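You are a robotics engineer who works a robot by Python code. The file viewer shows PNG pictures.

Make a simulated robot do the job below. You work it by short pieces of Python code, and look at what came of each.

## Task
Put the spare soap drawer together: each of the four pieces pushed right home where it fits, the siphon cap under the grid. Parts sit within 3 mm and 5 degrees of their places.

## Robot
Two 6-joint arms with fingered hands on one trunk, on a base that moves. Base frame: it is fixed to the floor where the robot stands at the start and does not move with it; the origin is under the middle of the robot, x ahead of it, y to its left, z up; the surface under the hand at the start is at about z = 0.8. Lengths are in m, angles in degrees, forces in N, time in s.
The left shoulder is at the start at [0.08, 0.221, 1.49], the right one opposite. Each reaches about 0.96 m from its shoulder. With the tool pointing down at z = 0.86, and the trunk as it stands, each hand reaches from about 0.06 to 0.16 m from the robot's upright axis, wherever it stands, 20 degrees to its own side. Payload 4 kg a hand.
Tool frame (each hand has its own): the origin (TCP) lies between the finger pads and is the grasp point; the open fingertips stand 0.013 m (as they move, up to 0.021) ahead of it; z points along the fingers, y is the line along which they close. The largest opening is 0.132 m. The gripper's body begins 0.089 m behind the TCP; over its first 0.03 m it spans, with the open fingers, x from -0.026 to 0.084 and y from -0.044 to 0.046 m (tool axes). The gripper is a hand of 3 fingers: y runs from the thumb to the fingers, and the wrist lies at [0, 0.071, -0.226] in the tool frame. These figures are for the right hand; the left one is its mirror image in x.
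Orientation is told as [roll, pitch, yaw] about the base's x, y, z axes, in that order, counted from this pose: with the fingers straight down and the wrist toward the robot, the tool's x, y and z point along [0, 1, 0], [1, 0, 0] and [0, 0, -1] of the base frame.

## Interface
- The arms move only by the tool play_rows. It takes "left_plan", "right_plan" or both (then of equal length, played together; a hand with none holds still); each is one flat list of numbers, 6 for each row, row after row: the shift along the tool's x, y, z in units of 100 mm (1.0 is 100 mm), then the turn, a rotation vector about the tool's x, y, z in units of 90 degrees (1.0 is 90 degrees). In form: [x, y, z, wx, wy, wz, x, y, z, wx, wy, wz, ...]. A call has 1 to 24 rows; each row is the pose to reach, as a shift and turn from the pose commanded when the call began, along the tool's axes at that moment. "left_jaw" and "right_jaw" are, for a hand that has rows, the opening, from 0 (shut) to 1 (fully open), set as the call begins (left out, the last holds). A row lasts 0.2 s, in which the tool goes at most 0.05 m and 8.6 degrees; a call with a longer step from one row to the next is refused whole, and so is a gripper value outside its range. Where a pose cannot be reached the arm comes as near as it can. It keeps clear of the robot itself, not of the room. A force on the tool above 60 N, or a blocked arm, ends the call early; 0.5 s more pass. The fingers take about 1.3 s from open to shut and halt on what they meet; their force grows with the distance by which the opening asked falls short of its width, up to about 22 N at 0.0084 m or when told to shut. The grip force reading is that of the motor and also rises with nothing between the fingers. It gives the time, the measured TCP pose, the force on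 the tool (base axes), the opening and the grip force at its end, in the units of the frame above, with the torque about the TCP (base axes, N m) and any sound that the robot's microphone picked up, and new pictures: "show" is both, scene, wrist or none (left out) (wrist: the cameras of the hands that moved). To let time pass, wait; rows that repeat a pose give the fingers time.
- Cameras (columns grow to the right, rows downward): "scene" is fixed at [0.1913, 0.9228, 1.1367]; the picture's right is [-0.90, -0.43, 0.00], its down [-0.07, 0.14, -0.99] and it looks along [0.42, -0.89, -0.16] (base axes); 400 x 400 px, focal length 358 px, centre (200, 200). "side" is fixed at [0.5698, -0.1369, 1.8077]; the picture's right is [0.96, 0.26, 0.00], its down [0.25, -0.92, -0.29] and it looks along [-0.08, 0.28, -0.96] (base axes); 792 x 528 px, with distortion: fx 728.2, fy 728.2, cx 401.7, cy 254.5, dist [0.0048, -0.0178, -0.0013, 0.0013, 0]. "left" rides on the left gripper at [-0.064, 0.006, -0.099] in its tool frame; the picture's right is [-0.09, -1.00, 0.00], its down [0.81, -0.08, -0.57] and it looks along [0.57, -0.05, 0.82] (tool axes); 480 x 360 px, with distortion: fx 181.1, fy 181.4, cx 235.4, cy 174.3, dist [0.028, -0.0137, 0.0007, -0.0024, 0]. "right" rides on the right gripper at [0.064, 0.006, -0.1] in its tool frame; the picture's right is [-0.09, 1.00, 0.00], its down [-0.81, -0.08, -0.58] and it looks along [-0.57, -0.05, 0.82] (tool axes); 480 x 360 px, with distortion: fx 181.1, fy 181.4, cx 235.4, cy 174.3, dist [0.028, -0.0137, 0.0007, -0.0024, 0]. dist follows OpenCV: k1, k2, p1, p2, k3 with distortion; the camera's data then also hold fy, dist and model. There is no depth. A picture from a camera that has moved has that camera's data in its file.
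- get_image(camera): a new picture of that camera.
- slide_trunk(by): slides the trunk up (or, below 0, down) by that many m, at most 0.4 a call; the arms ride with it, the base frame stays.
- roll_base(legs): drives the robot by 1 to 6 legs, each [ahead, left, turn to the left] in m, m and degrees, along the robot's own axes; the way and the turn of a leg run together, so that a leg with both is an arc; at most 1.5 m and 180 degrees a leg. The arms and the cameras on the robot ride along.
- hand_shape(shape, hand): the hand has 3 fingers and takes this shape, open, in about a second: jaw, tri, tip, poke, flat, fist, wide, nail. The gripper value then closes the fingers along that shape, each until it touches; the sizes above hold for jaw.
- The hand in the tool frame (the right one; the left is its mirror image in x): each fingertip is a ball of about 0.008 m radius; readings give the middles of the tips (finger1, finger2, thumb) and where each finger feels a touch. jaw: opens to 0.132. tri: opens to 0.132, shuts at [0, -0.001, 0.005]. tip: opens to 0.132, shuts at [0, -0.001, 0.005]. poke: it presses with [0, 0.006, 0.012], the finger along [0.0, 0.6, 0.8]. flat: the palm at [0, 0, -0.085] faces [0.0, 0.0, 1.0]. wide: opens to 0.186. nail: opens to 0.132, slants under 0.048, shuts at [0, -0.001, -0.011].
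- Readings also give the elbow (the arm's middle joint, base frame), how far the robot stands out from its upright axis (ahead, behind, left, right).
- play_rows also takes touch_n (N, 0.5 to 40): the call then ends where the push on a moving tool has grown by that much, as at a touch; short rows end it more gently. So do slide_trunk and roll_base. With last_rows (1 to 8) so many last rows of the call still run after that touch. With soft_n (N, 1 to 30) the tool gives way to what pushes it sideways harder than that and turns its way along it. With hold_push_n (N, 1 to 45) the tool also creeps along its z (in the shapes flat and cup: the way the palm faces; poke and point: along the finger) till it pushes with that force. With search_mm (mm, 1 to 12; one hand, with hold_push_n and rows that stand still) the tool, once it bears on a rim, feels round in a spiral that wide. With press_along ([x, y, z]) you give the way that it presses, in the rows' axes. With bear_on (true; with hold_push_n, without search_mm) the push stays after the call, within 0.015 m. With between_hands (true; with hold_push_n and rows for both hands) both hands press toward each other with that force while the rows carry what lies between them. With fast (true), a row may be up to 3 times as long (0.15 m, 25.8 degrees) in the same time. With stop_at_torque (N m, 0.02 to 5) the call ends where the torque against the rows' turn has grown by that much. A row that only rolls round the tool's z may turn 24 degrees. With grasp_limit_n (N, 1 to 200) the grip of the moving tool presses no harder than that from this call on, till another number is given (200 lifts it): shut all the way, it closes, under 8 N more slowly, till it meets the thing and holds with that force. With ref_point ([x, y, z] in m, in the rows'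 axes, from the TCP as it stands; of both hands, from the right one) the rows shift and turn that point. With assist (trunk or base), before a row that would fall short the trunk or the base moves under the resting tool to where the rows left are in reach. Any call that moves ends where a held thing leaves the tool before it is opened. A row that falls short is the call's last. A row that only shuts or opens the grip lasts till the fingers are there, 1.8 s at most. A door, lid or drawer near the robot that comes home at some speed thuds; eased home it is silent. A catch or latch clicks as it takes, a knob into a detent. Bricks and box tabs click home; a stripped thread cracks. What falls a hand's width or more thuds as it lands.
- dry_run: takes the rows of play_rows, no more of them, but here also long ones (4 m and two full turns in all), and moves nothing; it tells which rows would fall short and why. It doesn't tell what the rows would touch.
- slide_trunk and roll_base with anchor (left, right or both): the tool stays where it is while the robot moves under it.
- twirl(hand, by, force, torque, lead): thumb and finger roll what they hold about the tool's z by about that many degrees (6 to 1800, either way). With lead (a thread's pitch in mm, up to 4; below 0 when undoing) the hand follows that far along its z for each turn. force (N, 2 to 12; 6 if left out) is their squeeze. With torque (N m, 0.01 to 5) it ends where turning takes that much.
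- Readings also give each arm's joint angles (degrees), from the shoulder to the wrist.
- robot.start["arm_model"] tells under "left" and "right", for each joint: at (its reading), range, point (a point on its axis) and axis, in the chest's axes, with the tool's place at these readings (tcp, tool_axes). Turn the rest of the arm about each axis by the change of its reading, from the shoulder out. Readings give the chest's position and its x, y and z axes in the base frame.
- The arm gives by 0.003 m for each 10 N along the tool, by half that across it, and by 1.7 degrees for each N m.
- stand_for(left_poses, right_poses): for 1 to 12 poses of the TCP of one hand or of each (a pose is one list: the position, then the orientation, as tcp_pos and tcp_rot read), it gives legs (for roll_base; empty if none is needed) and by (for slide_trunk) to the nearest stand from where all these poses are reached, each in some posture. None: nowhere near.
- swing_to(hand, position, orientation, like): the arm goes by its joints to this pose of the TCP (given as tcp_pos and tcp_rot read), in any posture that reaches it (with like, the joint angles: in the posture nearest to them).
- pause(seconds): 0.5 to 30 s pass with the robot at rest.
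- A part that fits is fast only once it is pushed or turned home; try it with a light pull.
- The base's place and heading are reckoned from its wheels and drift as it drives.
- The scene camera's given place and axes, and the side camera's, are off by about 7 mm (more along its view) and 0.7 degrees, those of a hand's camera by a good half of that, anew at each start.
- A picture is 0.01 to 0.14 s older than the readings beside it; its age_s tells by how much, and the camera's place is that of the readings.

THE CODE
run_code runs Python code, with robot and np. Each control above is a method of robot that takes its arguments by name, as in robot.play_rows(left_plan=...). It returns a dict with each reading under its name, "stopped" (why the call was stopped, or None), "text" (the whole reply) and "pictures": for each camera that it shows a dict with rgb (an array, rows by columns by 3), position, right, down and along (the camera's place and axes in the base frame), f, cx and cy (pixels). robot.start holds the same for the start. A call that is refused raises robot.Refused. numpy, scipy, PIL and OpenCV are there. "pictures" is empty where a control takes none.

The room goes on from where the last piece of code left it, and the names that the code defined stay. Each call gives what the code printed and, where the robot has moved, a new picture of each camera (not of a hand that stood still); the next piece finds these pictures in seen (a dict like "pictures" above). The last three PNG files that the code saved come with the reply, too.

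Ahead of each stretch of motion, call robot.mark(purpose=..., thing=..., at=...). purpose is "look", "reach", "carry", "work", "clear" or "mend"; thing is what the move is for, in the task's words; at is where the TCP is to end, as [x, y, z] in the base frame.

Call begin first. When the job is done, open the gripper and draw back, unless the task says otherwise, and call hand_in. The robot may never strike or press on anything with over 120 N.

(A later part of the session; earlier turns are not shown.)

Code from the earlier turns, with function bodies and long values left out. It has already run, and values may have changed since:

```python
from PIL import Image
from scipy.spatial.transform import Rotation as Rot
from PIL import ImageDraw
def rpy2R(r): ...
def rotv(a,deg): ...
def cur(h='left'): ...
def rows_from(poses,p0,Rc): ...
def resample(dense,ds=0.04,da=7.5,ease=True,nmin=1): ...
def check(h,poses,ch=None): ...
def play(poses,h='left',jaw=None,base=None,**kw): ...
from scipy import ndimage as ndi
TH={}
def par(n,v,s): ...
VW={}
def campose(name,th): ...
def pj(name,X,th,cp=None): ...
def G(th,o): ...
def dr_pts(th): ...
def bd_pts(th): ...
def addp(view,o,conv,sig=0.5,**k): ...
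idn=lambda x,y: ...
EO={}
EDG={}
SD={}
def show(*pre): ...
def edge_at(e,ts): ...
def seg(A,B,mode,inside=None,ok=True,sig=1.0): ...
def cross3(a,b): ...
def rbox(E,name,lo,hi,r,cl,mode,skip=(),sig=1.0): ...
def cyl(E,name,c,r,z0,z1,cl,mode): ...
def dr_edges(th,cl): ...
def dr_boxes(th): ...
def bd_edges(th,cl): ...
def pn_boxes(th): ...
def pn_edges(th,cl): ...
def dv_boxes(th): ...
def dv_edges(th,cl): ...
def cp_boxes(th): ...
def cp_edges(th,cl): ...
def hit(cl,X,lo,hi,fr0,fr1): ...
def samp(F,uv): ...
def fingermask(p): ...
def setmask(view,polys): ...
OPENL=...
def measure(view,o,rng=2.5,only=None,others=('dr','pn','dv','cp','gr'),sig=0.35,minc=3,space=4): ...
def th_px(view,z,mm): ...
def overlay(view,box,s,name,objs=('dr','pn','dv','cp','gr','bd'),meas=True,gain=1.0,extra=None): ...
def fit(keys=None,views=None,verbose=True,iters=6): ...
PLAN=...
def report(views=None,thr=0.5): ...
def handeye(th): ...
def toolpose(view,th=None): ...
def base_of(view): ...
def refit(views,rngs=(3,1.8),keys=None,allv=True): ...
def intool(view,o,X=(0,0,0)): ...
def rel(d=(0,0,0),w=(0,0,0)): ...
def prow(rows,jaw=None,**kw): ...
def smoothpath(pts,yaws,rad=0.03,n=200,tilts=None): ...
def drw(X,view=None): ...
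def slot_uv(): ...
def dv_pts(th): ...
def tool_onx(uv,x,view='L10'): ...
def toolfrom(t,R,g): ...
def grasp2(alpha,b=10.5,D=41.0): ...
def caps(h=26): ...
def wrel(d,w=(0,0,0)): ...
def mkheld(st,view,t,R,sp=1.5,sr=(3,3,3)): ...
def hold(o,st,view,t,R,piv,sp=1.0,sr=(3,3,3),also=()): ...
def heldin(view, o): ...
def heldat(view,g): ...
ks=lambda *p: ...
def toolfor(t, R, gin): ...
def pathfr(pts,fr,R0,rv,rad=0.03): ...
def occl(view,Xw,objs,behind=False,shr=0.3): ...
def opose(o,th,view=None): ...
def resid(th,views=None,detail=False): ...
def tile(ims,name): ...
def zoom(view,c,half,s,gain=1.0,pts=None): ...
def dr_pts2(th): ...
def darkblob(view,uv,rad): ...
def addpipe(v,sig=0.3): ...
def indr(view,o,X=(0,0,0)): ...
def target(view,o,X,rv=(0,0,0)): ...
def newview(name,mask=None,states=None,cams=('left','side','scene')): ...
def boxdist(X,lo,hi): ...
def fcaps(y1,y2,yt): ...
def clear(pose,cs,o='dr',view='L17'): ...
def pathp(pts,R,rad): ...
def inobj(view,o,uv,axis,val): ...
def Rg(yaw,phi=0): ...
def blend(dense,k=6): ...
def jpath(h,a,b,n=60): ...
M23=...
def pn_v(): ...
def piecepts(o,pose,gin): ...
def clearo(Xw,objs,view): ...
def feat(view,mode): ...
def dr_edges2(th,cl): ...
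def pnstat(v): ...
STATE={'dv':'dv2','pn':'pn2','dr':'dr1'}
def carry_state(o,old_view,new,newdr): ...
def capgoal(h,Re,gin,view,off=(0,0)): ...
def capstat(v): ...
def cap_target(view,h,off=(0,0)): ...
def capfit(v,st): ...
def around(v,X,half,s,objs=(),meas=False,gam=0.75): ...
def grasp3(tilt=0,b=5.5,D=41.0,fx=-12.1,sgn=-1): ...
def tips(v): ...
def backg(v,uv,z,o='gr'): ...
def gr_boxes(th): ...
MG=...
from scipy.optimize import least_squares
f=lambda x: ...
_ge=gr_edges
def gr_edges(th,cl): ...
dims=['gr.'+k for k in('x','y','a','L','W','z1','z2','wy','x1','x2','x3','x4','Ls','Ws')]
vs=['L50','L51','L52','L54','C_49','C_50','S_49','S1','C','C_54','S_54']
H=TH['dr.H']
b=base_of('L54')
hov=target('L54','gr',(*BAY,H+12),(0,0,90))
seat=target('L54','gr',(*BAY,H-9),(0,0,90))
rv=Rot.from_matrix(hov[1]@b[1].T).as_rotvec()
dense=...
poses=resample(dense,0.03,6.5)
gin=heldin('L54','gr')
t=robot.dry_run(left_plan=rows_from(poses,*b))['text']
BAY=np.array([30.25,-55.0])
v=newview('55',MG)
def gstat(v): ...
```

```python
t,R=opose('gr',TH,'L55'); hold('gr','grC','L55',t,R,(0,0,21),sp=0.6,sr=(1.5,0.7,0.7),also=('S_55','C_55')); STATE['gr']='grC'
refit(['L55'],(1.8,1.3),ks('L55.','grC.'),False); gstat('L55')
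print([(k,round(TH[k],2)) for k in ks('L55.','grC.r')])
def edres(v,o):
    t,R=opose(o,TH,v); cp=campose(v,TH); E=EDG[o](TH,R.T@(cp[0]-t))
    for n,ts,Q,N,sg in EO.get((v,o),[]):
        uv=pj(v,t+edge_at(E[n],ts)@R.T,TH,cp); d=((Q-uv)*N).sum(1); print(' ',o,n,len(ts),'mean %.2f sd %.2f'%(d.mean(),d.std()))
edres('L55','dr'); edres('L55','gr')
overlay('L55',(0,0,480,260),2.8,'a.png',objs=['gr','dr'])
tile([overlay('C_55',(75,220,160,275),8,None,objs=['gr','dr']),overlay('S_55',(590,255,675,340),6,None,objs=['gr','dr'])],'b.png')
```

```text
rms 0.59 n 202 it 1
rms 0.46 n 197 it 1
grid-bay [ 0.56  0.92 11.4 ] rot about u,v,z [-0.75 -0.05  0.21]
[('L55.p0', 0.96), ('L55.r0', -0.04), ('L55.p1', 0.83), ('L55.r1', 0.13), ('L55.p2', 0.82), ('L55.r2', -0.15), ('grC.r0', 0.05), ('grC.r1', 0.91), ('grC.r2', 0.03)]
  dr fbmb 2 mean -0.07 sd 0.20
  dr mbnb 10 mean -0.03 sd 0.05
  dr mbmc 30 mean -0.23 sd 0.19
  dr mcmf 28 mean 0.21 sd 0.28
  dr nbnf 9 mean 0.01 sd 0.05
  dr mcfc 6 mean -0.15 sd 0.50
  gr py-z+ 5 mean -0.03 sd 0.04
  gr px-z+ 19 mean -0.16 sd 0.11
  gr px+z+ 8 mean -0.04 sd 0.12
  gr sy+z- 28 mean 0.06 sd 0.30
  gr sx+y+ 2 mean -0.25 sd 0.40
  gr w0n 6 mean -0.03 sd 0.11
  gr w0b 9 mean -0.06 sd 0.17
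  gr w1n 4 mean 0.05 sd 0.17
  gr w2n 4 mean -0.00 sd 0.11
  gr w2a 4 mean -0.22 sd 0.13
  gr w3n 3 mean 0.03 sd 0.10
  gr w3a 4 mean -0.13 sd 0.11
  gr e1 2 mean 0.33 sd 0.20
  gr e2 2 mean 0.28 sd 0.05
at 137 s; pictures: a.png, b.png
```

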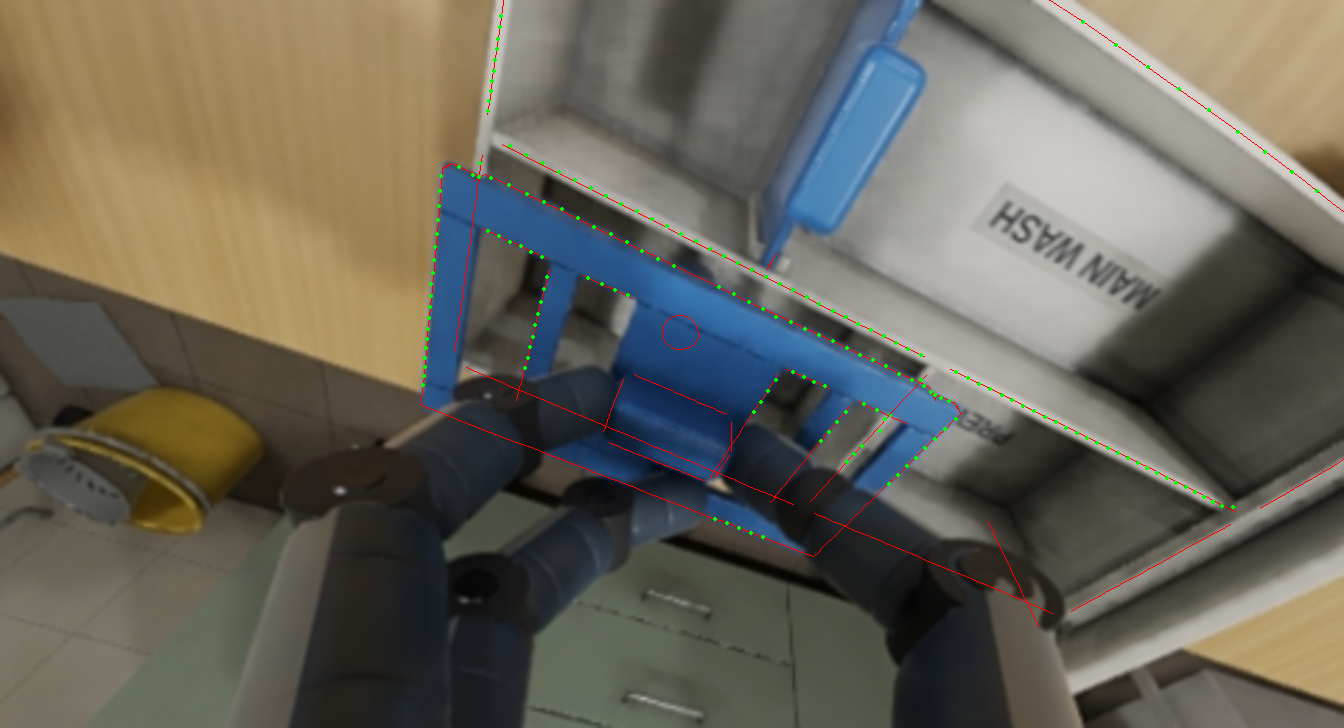

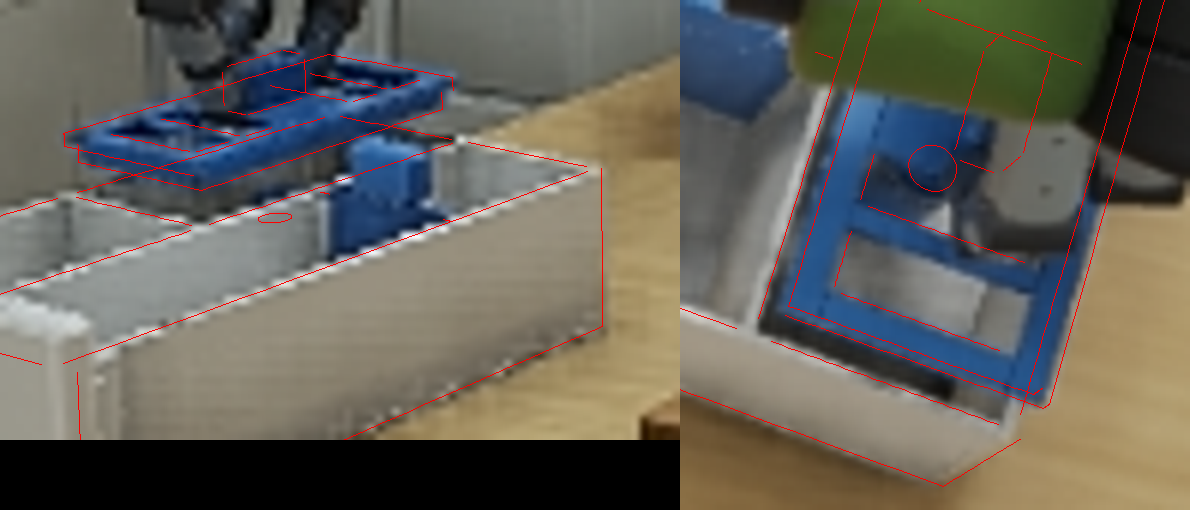

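```python
b=base_of('L55'); off=np.array([0.2,0])
g1=target('L55','gr',(*(BAY+off),H+3),(0,0,90)); g2=target('L55','gr',(*(BAY+off),H-10),(0,0,90))
poses=[g1]+[(g1[0]+(g2[0]-g1[0])*t,g2[1]) for t in np.linspace(0,1,6)[1:]]
t=robot.dry_run(left_plan=rows_from(poses,*b))['text']; print(t[:200])
if 'every row' in t:
    r=play(poses,base=b,touch_n=2.5)
    v=newview('56',MG); PLAN[v]=['dr','gr']
    t,R=opose('gr',TH,v); hold('gr','grD',v,t,R,(0,0,21),sp=0.8,sr=(2,1.5,1),also=('S_56','C_56')); STATE['gr']='grD'
    refit([v],(2.5,1.8,1.3),ks('L56.','grD.'),False); gstat(v)
    overlay(v,(130,45,370,215),5.5,'a.png',objs=['gr','dr'])
```

```text
every row is in reach
left fingertips at the last pose, as now bent (base frame): [[0.806, 0.173, 0.867], [0.824, 0.2, 0.872], [0.809, 0.214, 0.867]]
t 138.8 pos [0.8135, 0.1972, 0.8744] rot [7.6, -6.1, -78.7] F [-1.0, 1.0, -0.4] M [0.07, -0.02, 0.05] gap 0.0174 grip 11.9 
 q [0.7, 47.9, 0.0, 48.4, -34.6, -95.0, -79.8] chest [0.0677, -0.0852, 1.331] stopped stopped in row 6 (left hand): the force on the tool changed by as much as was asked; the commanded pose now lies on the row's line, as far along as the tool got
  > left_fingertips: [[-0.0117, 0.021, 0.0054], [0.0118, -0.0021, 0.001], [0.0002, -0.0185, 0.0033]]
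  > left_touch: [[-0.0108, 0.0158, 0.005], -, [-0.0024, -0.0131, 0.0039]]
  > left joints allow a turn about the tool's z of: [90.0, -30.0]
  > heard: snap
  > stops so far: 1
  > stopped in row 6 (left hand): the force on the tool changed by as much as was asked; the commanded pose now lies on the row's line, as far along as the tool got
rms 0.38 n 157 it 1
rms 0.38 n 157 it 1
rms 0.38 n 156 it 0
grid-bay [ 0.55  0.17 -6.94] rot about u,v,z [ 0.06 -0.08  0.07]
at 139 s; pictures: scene, left, side, a.png
```

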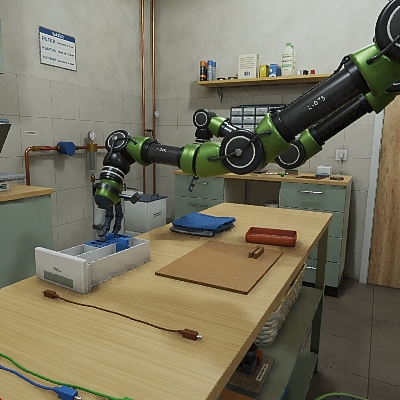

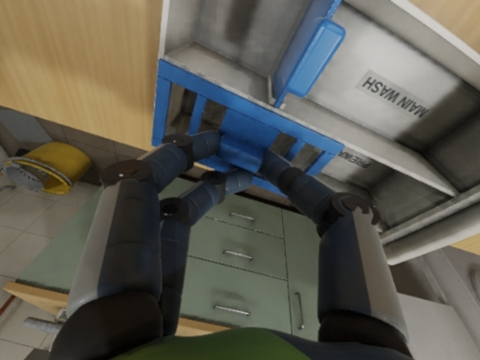

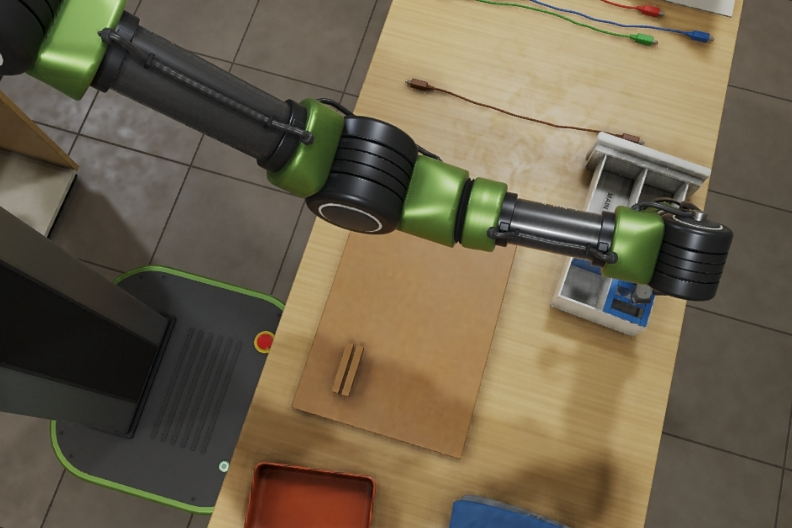

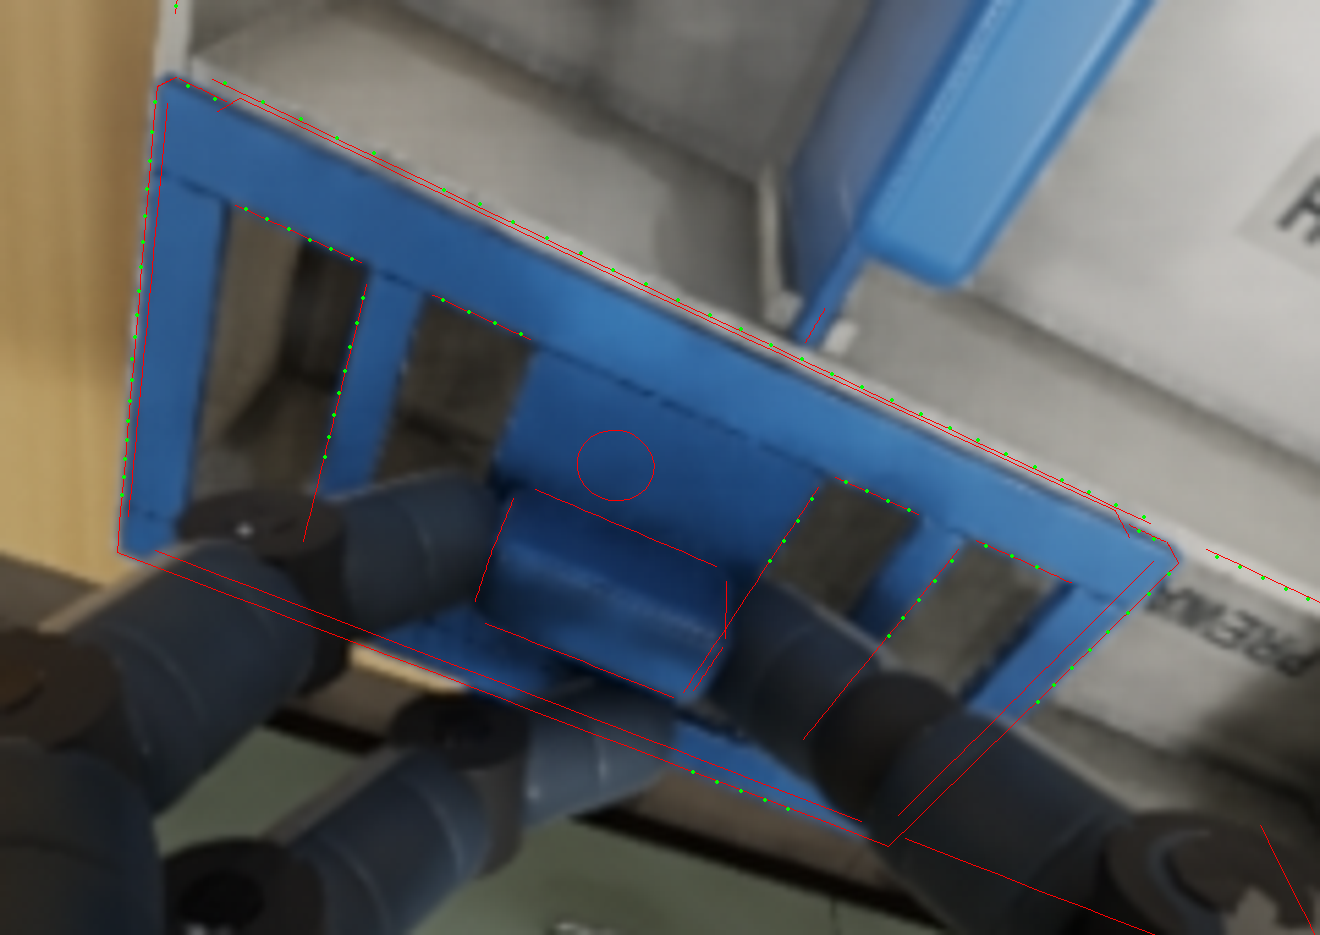

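```python
def gam(im,g_=0.6): return im.point(lambda x:255*(x/255)**g_)
tile([gam(overlay('L55',(240,0,340,105),7,None,objs=[])),gam(overlay('L56',(250,0,350,115),7,None,objs=[]))],'a.png')
tile([gam(overlay('S_50',(560,235,630,295),10,None,objs=[])),gam(overlay('S_50',(560,235,630,295),10,None,objs=['dv','dr']))],'b.png')
print([v for v in VW if VW[v]['cam']=='left' and VW[v]['states'].get('dv') in('dv2','dv3','dvA','dvB')])
```

```text
['L14', 'L15', 'L16', 'L17', 'L18', 'L19', 'L20', 'L21', 'L22', 'L23', 'L24', 'L25', 'L26', 'L27', 'L28', 'L29', 'L30', 'L31', 'L32', 'L33', 'L34', 'L35', 'L36', 'L37', 'L38', 'L39', 'L40', 'L41', 'L42', 'L43', 'L44', 'L45', 'L46', 'L47', 'L48', 'L49', 'L50', 'L51', 'L52', 'L53', 'L54', 'L55', 'L56']
at 139 s; pictures: a.png, b.png
```

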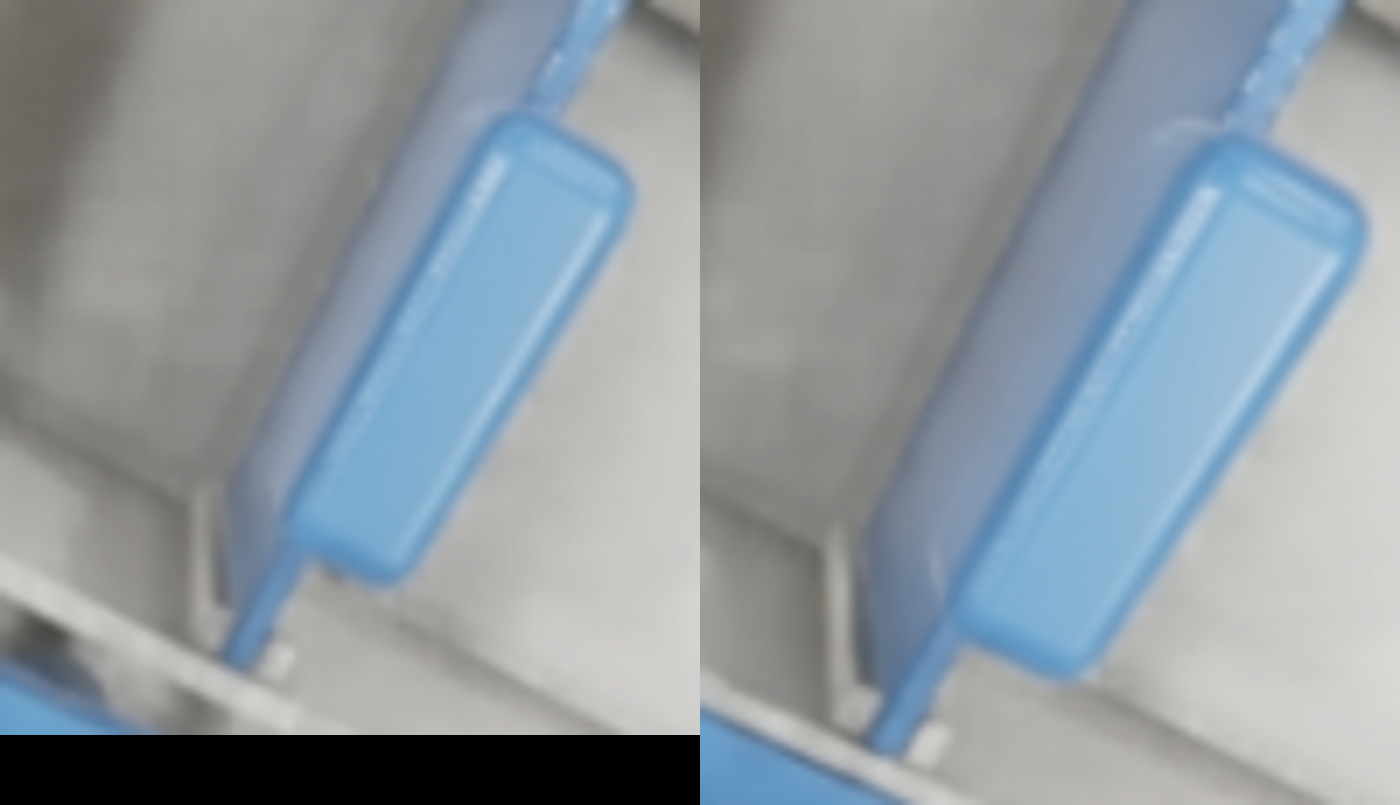

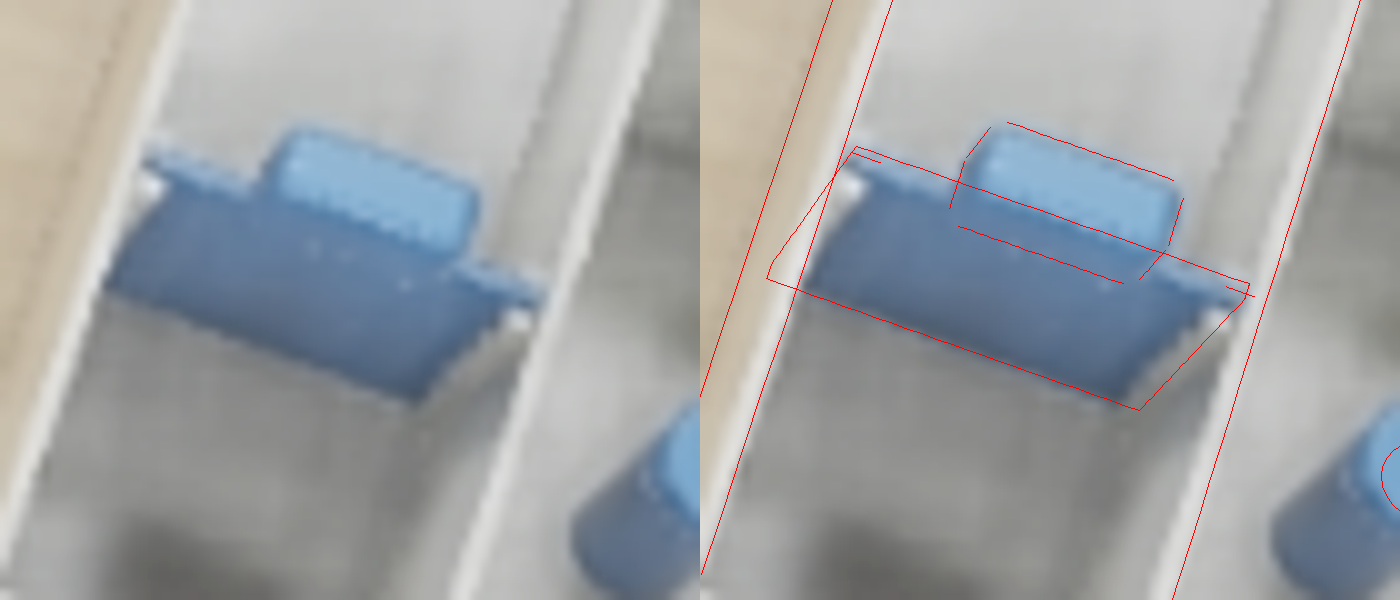

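```python
def backp(v,uv,ax,val):
    t,R=opose('dr',TH,v); idx=[i for i in range(3) if i!=ax]
    def X(x):
        P=np.zeros(3); P[ax]=val; P[idx]=x; return P
    s=least_squares(lambda x:pj(v,np.array([t+R@X(x)]),TH)[0]-np.array(uv),np.array([-10,-40,5.])[idx]); return X(s.x).round(1)
um=-TH['dr.t']/2
for q in((705,487),(820,545),(1095,695),(1280,795)): print('L56 floor/wall',backp('L56',(250+(q[0]-700)/7,q[1]/7),0,um))
for q in((20,400),(185,497),(365,600),(600,722)): print('L55 floor/wall',backp('L55',(240+q[0]/7,q[1]/7),0,um))
for q in((865,545),(990,265),(1130,5)): print('L56 divider foot',backp('L56',(250+(q[0]-700)/7,q[1]/7),1,-47.2))
for q in((105,290),(260,345),(415,402)): print('S50 divider foot',backp('S_50',(560+q[0]/10,235+q[1]/10),1,-47.2))
print(indr('L56','dv'),indr('L56','dv',(0,0,TH['dv.H'])))
tile([gam(overlay('L56',(240,20,350,130),6,None,objs=['dv']),0.8),overlay('L49',(235,0,290,110),6,None,objs=['dv'])],'a.png')
```

```text
L56 floor/wall [ -1.5 -66.5   2. ]
L56 floor/wall [ -1.5 -51.8   1.9]
L56 floor/wall [ -1.5 -15.5   6.9]
L56 floor/wall [-1.5  9.7 10.3]
L55 floor/wall [ -1.5 -75.9  -5.8]
L55 floor/wall [ -1.5 -52.2  -1.2]
L55 floor/wall [ -1.5 -25.9   2.9]
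L55 floor/wall [-1.5 10.7  2.5]
L56 divider foot [ -3.7 -47.2   2.4]
L56 divider foot [-30.2 -47.2  -7.7]
L56 divider foot [-51.7 -47.2  -2.1]
S50 divider foot [-52.5 -47.2  -0.3]
S50 divider foot [-29.2 -47.2   0. ]
S50 divider foot [ -5.8 -47.2  -0.4]
(array([-30.3094, -46.5533,   0.6347]), array([-0.0116, -0.7423,  0.1652])) (array([-31.0369, -46.543 ,  56.7787]), array([-0.0116, -0.7423,  0.1652]))
at 139 s; pictures: a.png
```

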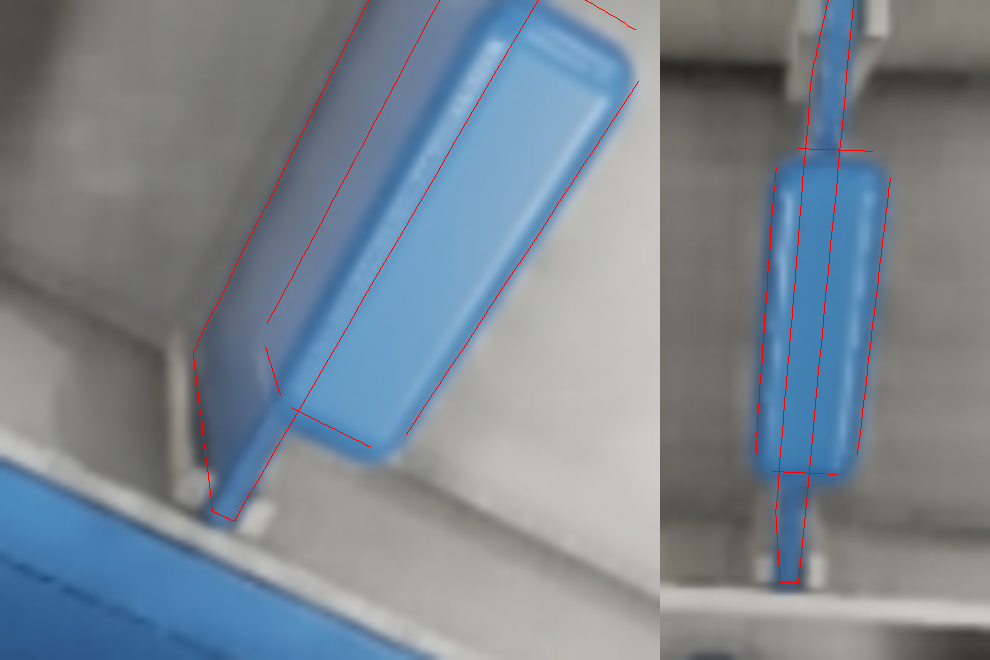

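```python
LV=[v for v in VW if VW[v]['cam']=='left' and (v,'dr') in EO]
def rect(v,h,ur=(-48,-12),vr=(0,75),st=0.4):
    t,R=opose('dr',TH,v); U,Vv=np.meshgrid(np.arange(*ur,st),np.arange(*vr,st),indexing='ij'); X=np.c_[U.ravel(),Vv.ravel(),np.full(U.size,h)]
    Xw=t+X@R.T; cp=campose(v,TH); Xc=(Xw-cp[0])@cp[1]
    uv=pj(v,Xw,TH); g_=VW[v]['p']['rgb'].astype(float).mean(2)
    ok=(Xc[:,2]>10)&(np.hypot(Xc[:,0],Xc[:,1])<1.9*Xc[:,2])
    return np.where(ok,ndi.map_coordinates(g_,[uv[:,1]-0.5,uv[:,0]-0.5],order=3,cval=0),0).reshape(U.shape)
ims=[]
for v in LV:
    t,R=opose('dr',TH,v); c=R.T@(campose(v,TH)[0]-t); a=rect(v,2.0); im=Image.fromarray(np.clip(a,0,255).astype(np.uint8)).convert('RGB'); ImageDraw.Draw(im).text((2,2),v+' %d %d %d'%tuple(c),fill=(255,255,0)); ims.append(im)
W_,H_=ims[0].size; nc=7; o=Image.new('RGB',(W_*nc,H_*((len(ims)+nc-1)//nc)))
for i,im in enumerate(ims): o.paste(im,((i%nc)*W_,(i//nc)*H_))
o.save('a.png'); print(LV)
```

```text
['L0', 'L1', 'L2', 'L3', 'L15', 'L16', 'L17', 'L18', 'L19', 'L20', 'L21', 'L28', 'L29', 'L30', 'L31', 'L32', 'L34', 'L35', 'L36', 'L37', 'L38', 'L39', 'L43', 'L44', 'L45', 'L46', 'L47', 'L48', 'L49', 'L55', 'L56']
at 139 s; pictures: a.png
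```

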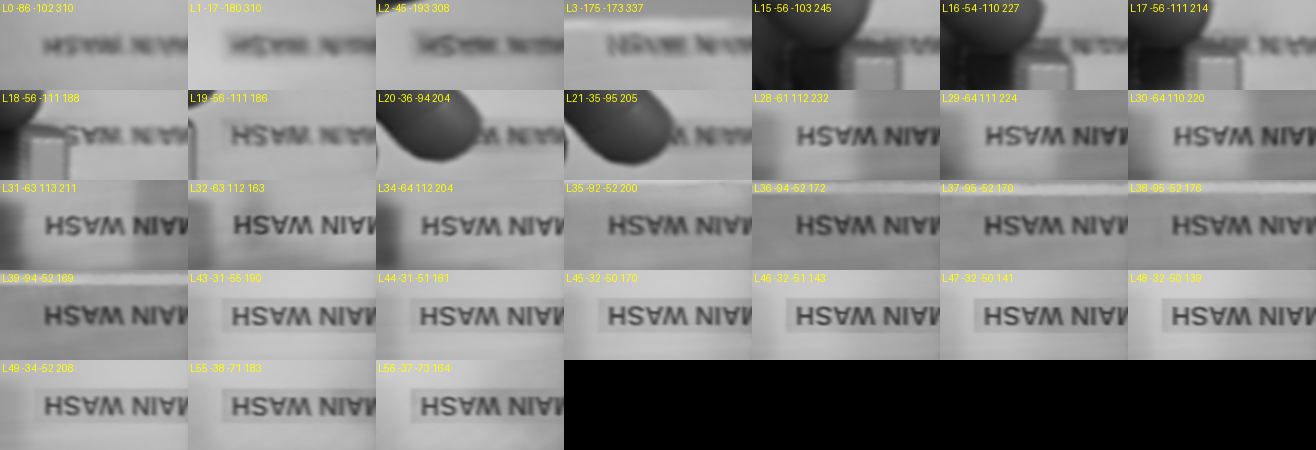

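```python
def hp(a): a=a-ndi.gaussian_filter(a,8); a=ndi.gaussian_filter(a,1.5); return (a-a.mean())/a.std()
A=['L28','L29','L30','L31','L32','L34']; B=['L43','L44','L45','L46','L47','L49','L55','L56']; Cc=['L35','L36','L37','L38','L39']
hs=np.arange(-3,7.01,0.25); cache={(v,h):hp(rect(v,h,(-38,-21),(14,80))) for v in A+B+Cc for h in hs}
for n1,G1,n2,G2 in(('front',A,'back',B),('front',A,'near',Cc),('back',B,'near',Cc)):
    best=[hs[np.argmax([(cache[a,h]*cache[b_,h]).mean() for h in hs])] for a in G1 for b_ in G2]; print(n1,n2,'floor h',np.median(best),np.std(best).round(2))
# divider in the drawer: refit its place from the recent views alone
for k,v_,s in [('x',TH['dv3.x'],2),('y',TH['dv3.y'],2),('z',TH['dv3.z'],3),('a',TH['dv3.a'],1),('tx',0,1),('ty',0,1.5)]: par('dv4.'+k,v_,s)
vs=['L43','L44','L45','L49','L55','L56','S_50','C_50']
old={v:list(PLAN.get(v,[])) for v in vs}
for v in vs: VW[v]['states']['dv']='dv4'
for rng in(2.5,1.5):
    for v in vs: measure(v,'dv',rng)
    fit(keys=ks('dv4.'),views=vs,iters=3)
print('foot',indr('L56','dv')[0].round(2),'rot',indr('L56','dv')[1].round(2),'sd z',round(SD['dv4.z'],2),'plate top',round(indr('L56','dv',(0,0,TH['dv.H']))[0][2],2),'wall top',round(TH['dr.H'],2),'sd Ht',SD.get('dv.Ht'),SD.get('dv.H'))
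for v in vs: print(v); edres(v,'dv')
```

```text
front back floor h 1.25 0.21
front near floor h 1.5 0.11
back near floor h 1.25 0.37
rms 0.55 n 1215 it 2
rms 0.54 n 1250 it 1
foot [-33.46 -47.     2.03] rot [-0.08  2.57  0.31] sd z 0.16 plate top 58.12 wall top 55.88 sd Ht 0.4305433893517078 0.3868406298246878
L43
  dv py-z- 2 mean -0.77 sd 0.50
  dv py+z+ 9 mean -0.05 sd 0.11
  dv px+y- 3 mean 0.52 sd 0.64
  dv ty-z- 12 mean -0.18 sd 0.07
  dv ty+z+ 13 mean -0.16 sd 0.09
  dv tx-z+ 2 mean 0.36 sd 0.20
  dv tx+z+ 2 mean 0.25 sd 0.00
L44
  dv py+z+ 9 mean -0.10 sd 0.11
  dv px+y- 4 mean 0.23 sd 0.40
  dv ty-z- 13 mean -0.87 sd 0.09
  dv ty+z+ 15 mean -0.14 sd 0.09
  dv tx-z+ 3 mean 0.41 sd 0.09
  dv tx+z+ 3 mean 0.01 sd 0.05
L45
  dv py-z- 3 mean 1.21 sd 0.05
  dv py+z+ 8 mean -0.23 sd 0.19
  dv px+y- 5 mean -0.05 sd 0.21
  dv ty-z- 14 mean -1.03 sd 0.07
  dv ty+z+ 16 mean -0.39 sd 0.06
  dv tx-z+ 3 mean -0.02 sd 0.08
  dv tx+z+ 3 mean 0.10 sd 0.09
  dv tx+y- 2 mean -0.73 sd 0.15
L49
  dv py+z+ 10 mean -0.58 sd 0.25
  dv px+y- 3 mean 0.26 sd 0.36
  dv ty-z- 10 mean -0.24 sd 0.07
  dv ty+z+ 11 mean -0.71 sd 0.12
  dv tx-z+ 3 mean -0.32 sd 0.19
  dv tx+z+ 2 mean 0.26 sd 0.10
L55
  dv py-z- 13 mean -0.21 sd 0.18
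  dv py+z+ 10 mean 0.19 sd 0.06
  dv px+y- 5 mean -0.35 sd 0.36
  dv ty+z+ 14 mean 0.23 sd 0.12
  dv tx-z- 2 mean -0.54 sd 0.35
  dv tx+z+ 3 mean 0.34 sd 0.08
  dv tx-y+ 2 mean -0.62 sd 0.15
L56
  dv py-z- 13 mean 0.01 sd 0.13
  dv py+z+ 9 mean -0.60 sd 0.24
  dv px+y- 6 mean -0.04 sd 0.51
  dv ty+z+ 17 mean -0.62 sd 0.21
  dv tx-z+ 4 mean 0.54 sd 0.20
  dv tx+z+ 3 mean -0.58 sd 0.08
S_50
  dv py-z- 8 mean -0.06 sd 0.12
  dv py+z+ 5 mean 0.16 sd 0.10
  dv px+y- 3 mean 0.70 sd 0.28
  dv ty+z+ 4 mean 0.30 sd 0.10
C_50
  dv py-z+ 2 mean -0.14 sd 0.20
  dv px+y+ 2 mean 0.65 sd 0.11
  dv ty-z+ 2 mean 0.11 sd 0.01
  dv tx-y- 2 mean -0.23 sd 0.05
  dv tx+y+ 2 mean 0.58 sd 0.00
at 139 s; pictures: none, as the robot has not moved
```

```python
p0,R0=cur(); p0=p0.copy()
robot.mark(purpose='clear',thing='grid',at=[0.68,0.19,1.0])
up=[(p0+np.array(d)/1000,R0) for d in ((0,0,0),(0,0,1),(0,0,7),(-1,0,22),(-5,0,45),(-14,0,65))]
t=robot.dry_run(left_plan=rows_from(up,p0,R0))['text']; print(t[:100])
if 'every row' in t:
    r=play(up,jaw=0.23)
    v=newview('57',M23)
    p1,R1=cur(); Rend=rpy2R([7,-7,-100]); rv=Rot.from_matrix(Rend@R1.T).as_rotvec()
    poses=resample(pathfr([p1,[0.75,0.192,0.975],[0.66,0.185,1.0]],[0,0.4,1],R1,rv,0.02),0.04,7.5)
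    t=robot.dry_run(left_plan=rows_from(poses,p1,R1))['text']; print(len(poses),t[:100]); check('left',poses[-1:])
```

```text
every row is in reach
left fingertips at the last pose, as now bent (base frame): [[0.792, 0.173, 0.
t 141.3 pos [0.7991, 0.197, 0.9398] rot [7.7, -6.2, -78.8] F [0.5, -0.3, -0.2] M [0.02, 0.01, -0.01] gap 0.0311 grip 0.0 
 q [0.7, 46.3, 0.0, 62.3, -35.8, -104.9, -87.0] chest [0.0671, -0.0854, 1.331] stopped None
  > left_fingertips: [[-0.0123, 0.0237, 0.0049], [0.0119, 0.0228, 0.0052], [0.0001, -0.0233, 0.0045]]
  > left joints allow a turn about the tool's z of: [90.0, -20.0]
  > stops so far: 1
5 left hand would fall short: row 5 (row 5: joint 5 at its end (1 is at the shoulder); short by 0.011 
[0.66  0.185 1.   ] [   7.   -7. -100.] mg -1 slack 226 [   1.   29.    0.  105.  -35. -116. -119.]
at 141 s; pictures: scene, left, side
```

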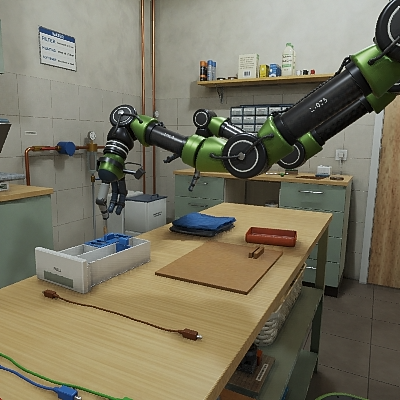

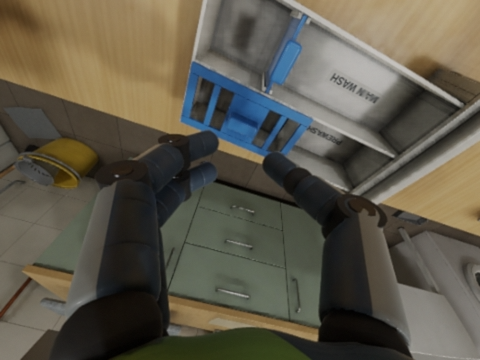

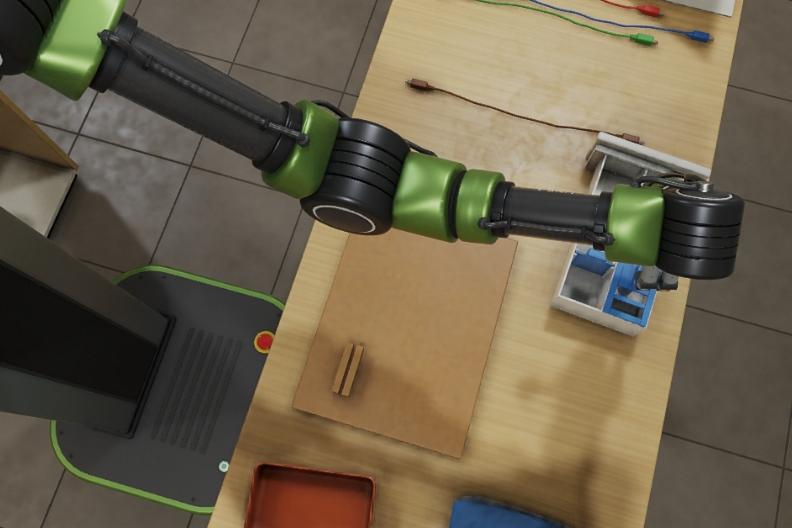

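```python
X,rv_=indr('L56','gr'); td,Rd=opose('dr',TH,'L57'); t=td+Rd@X
hold('gr','grE','L57',t,Rd@Rot.from_rotvec(np.radians(rv_)).as_matrix(),(0,0,10),sp=2,sr=(2,2,2))
PLAN['L57']=['dr','gr']; VW['L57']['states']['dv']='dv3'
refit(['L57'],(3,2,1.3),ks('L57.','grE.'),False); gstat('L57')
overlay('L57',(165,0,345,165),6,'a.png',objs=['gr','dv'])
for e in([15,-7,-90],[20,-7,-90],[15,-7,-100]):
    check('left',[(np.array([0.67,0.185,0.985]),rpy2R(e))])
```

```text
rms 0.52 n 180 it 1
rms 0.53 n 182 it 1
rms 0.5 n 178 it 0
grid-bay [ 0.2   0.34 -6.42] rot about u,v,z [-0.24  0.49 -0.09]
[0.67  0.185 0.985] [ 15.  -7. -90.] mg 2 slack 235 [   1.   25.    0.  107.  -36. -113. -105.]
[0.67  0.185 0.985] [ 20.  -7. -90.] mg 5 slack 251 [   1.   22.    0.  111.  -36. -110. -102.]
[0.67  0.185 0.985] [  15.   -7. -100.] mg 6 slack 241 [   2.   24.    0.  109.  -32. -109. -113.]
at 141 s; pictures: a.png
```

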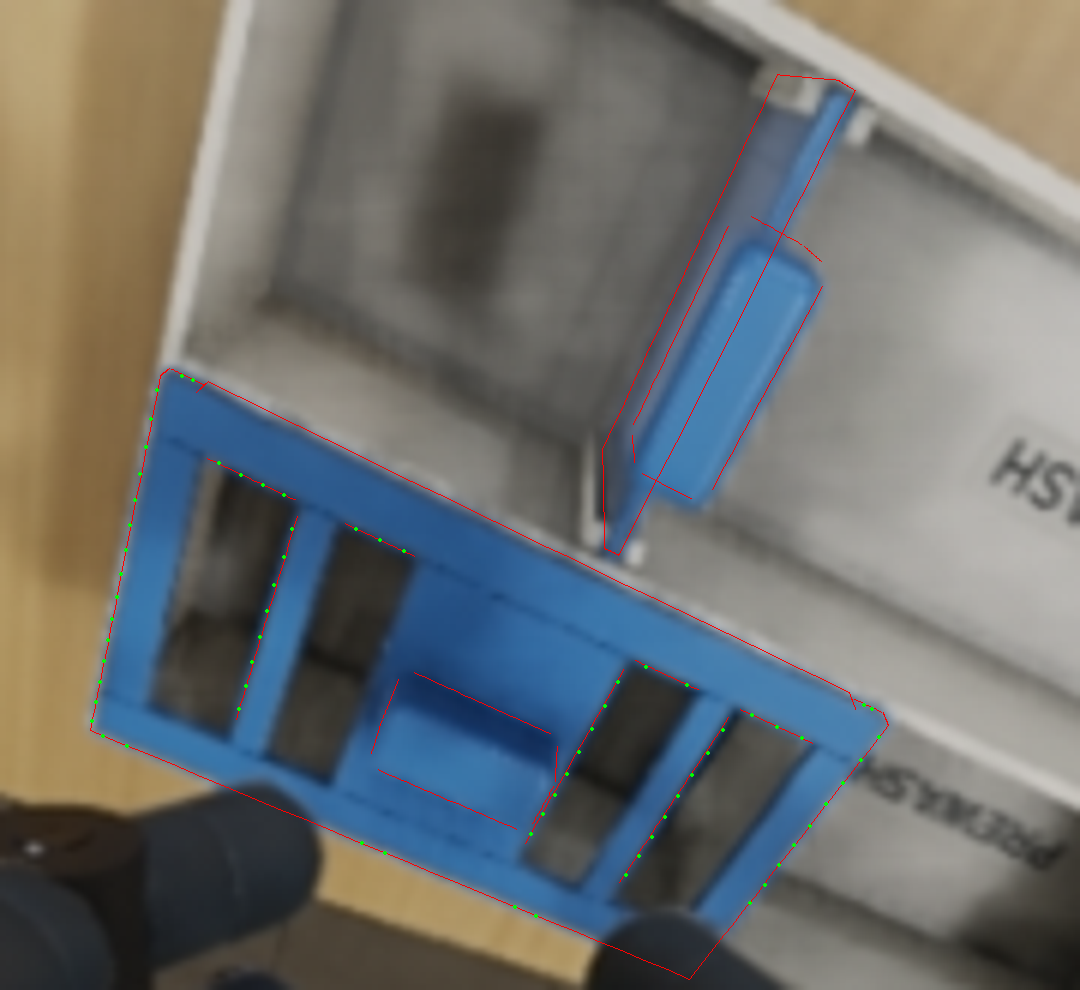

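```python
def rectv(v,vv,ur=(-62,2),hr=(-12,80),st=0.3):
    t,R=opose('dr',TH,v); Hh,U=np.meshgrid(np.arange(hr[1],hr[0],-st),np.arange(*ur,st),indexing='ij'); X=np.c_[U.ravel(),np.full(U.size,vv),Hh.ravel()]
    uv=pj(v,t+X@R.T,TH); a=np.stack([ndi.map_coordinates(VW[v]['p']['rgb'][:,:,c].astype(float),[uv[:,1]-0.5,uv[:,0]-0.5],order=3,cval=0) for c in range(3)],1)
    im=Image.fromarray(np.clip(a,0,255).reshape(*U.shape,3).astype(np.uint8)); im=gam(im,0.75); d=ImageDraw.Draw(im); d.text((2,2),v,fill=(255,255,0))
    for h in(1.3,55.9): y=(hr[1]-h)/st; d.line([(0,y),(12,y)],fill=(255,0,0)); d.line([(im.width-12,y),(im.width,y)],fill=(255,0,0))
    return im
r1=[rectv(v,-47.2) for v in('L18','L19','L20','L21','S_50','L57')]; r2=[rectv(v,-44.8) for v in('L28','L29','L30','L31','L32','L34')]
tile(r1,'a.png'); tile(r2,'b.png')
o=Image.new('RGB',(Image.open('a.png').width,r1[0].height*2)); o.paste(Image.open('a.png'),(0,0)); o.paste(Image.open('b.png'),(0,r1[0].height)); o.save('c.png')
```

```text
at 141 s; pictures: a.png, b.png, c.png
```

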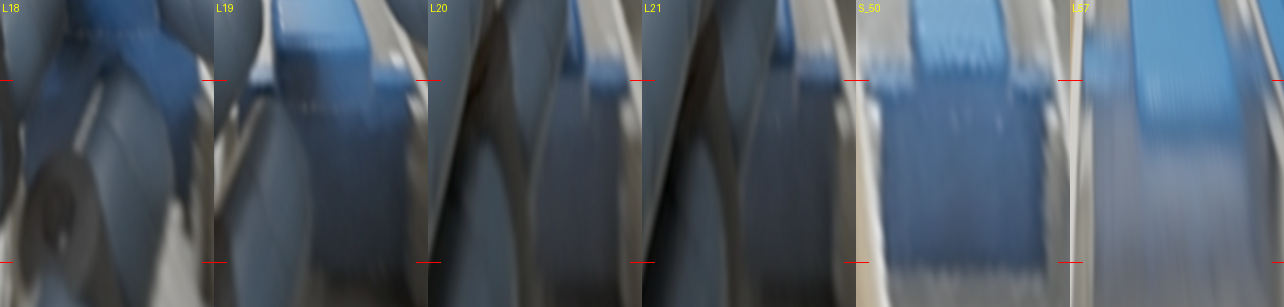

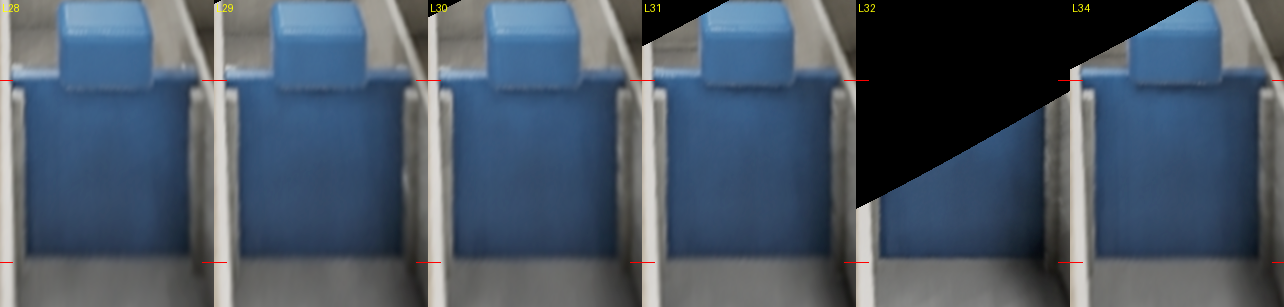

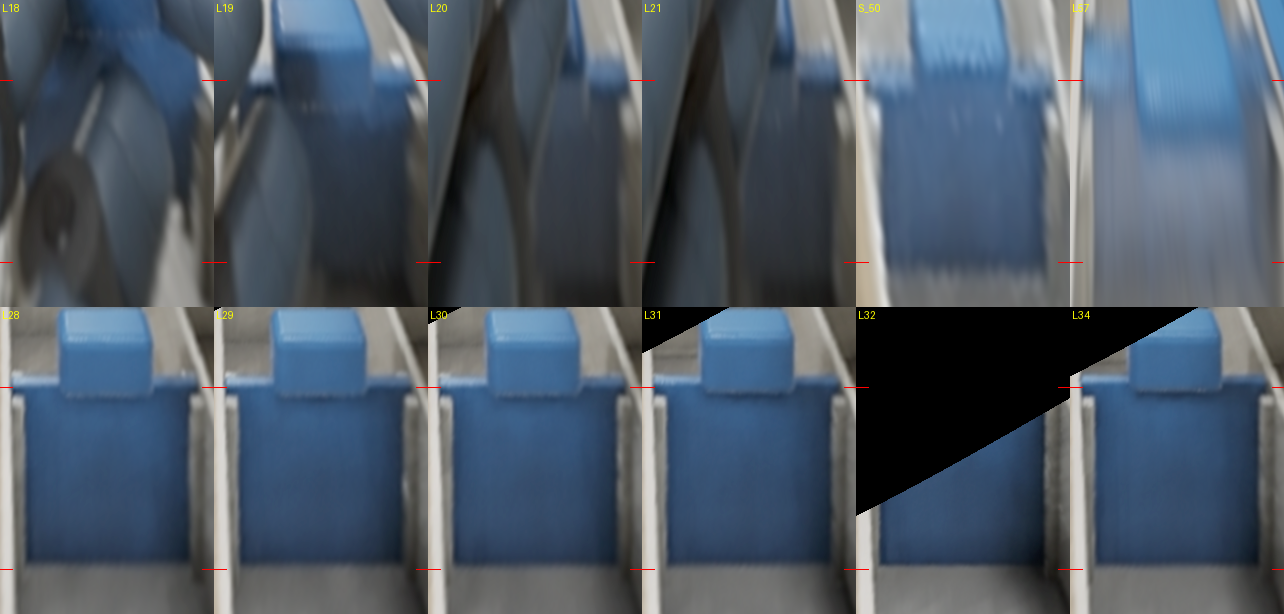

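```python
p1,R1=cur(); Rend=rpy2R([15,-7,-100]); rv=Rot.from_matrix(Rend@R1.T).as_rotvec()
poses=resample(pathfr([p1,[0.74,0.192,0.968],[0.65,0.185,0.975]],[0,0.45,1],R1,rv,0.02),0.04,7.5)
t=robot.dry_run(left_plan=rows_from(poses,p1,R1))['text']; print(len(poses),t[:100]); check('left',poses[-1:])
if 'every row' in t:
    robot.mark(purpose='clear',thing='soap drawer',at=[0.65,0.185,0.975])
    r=play(poses,jaw=1.0)
    v=newview('58',OPENL)
    tile([overlay('S_58',(535,115,735,350),3.5,None,objs=[]),overlay('C_58',(25,215,165,305),5,None,objs=[])],'a.png')
```

```text
5 every row is in reach
left fingertips at the last pose, as now bent (base frame): [[0.635, 0.162, 0.
[0.65  0.185 0.975] [  15.   -7. -100.] mg 6 slack 258 [   2.   21.    0.  112.  -31. -109. -113.]
t 142.9 pos [0.6502, 0.1835, 0.9755] rot [15.1, -7.3, -99.7] F [-0.1, -0.1, -0.9] M [-0.02, -0.01, -0.01] gap 0.132 grip 0.1 
 q [1.9, 20.7, 0.0, 113.1, -31.5, -109.9, -112.5] chest [0.0647, -0.085, 1.3318] stopped None
  > left_fingertips: [[-0.0127, 0.0741, 0.006], [0.0116, 0.0737, 0.0048], [-0.0001, -0.0755, 0.0037]]
  > left joints allow a turn about the tool's z of: [70.0, -10.0]
  > stops so far: 1
at 143 s; pictures: scene, left, side, a.png
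```

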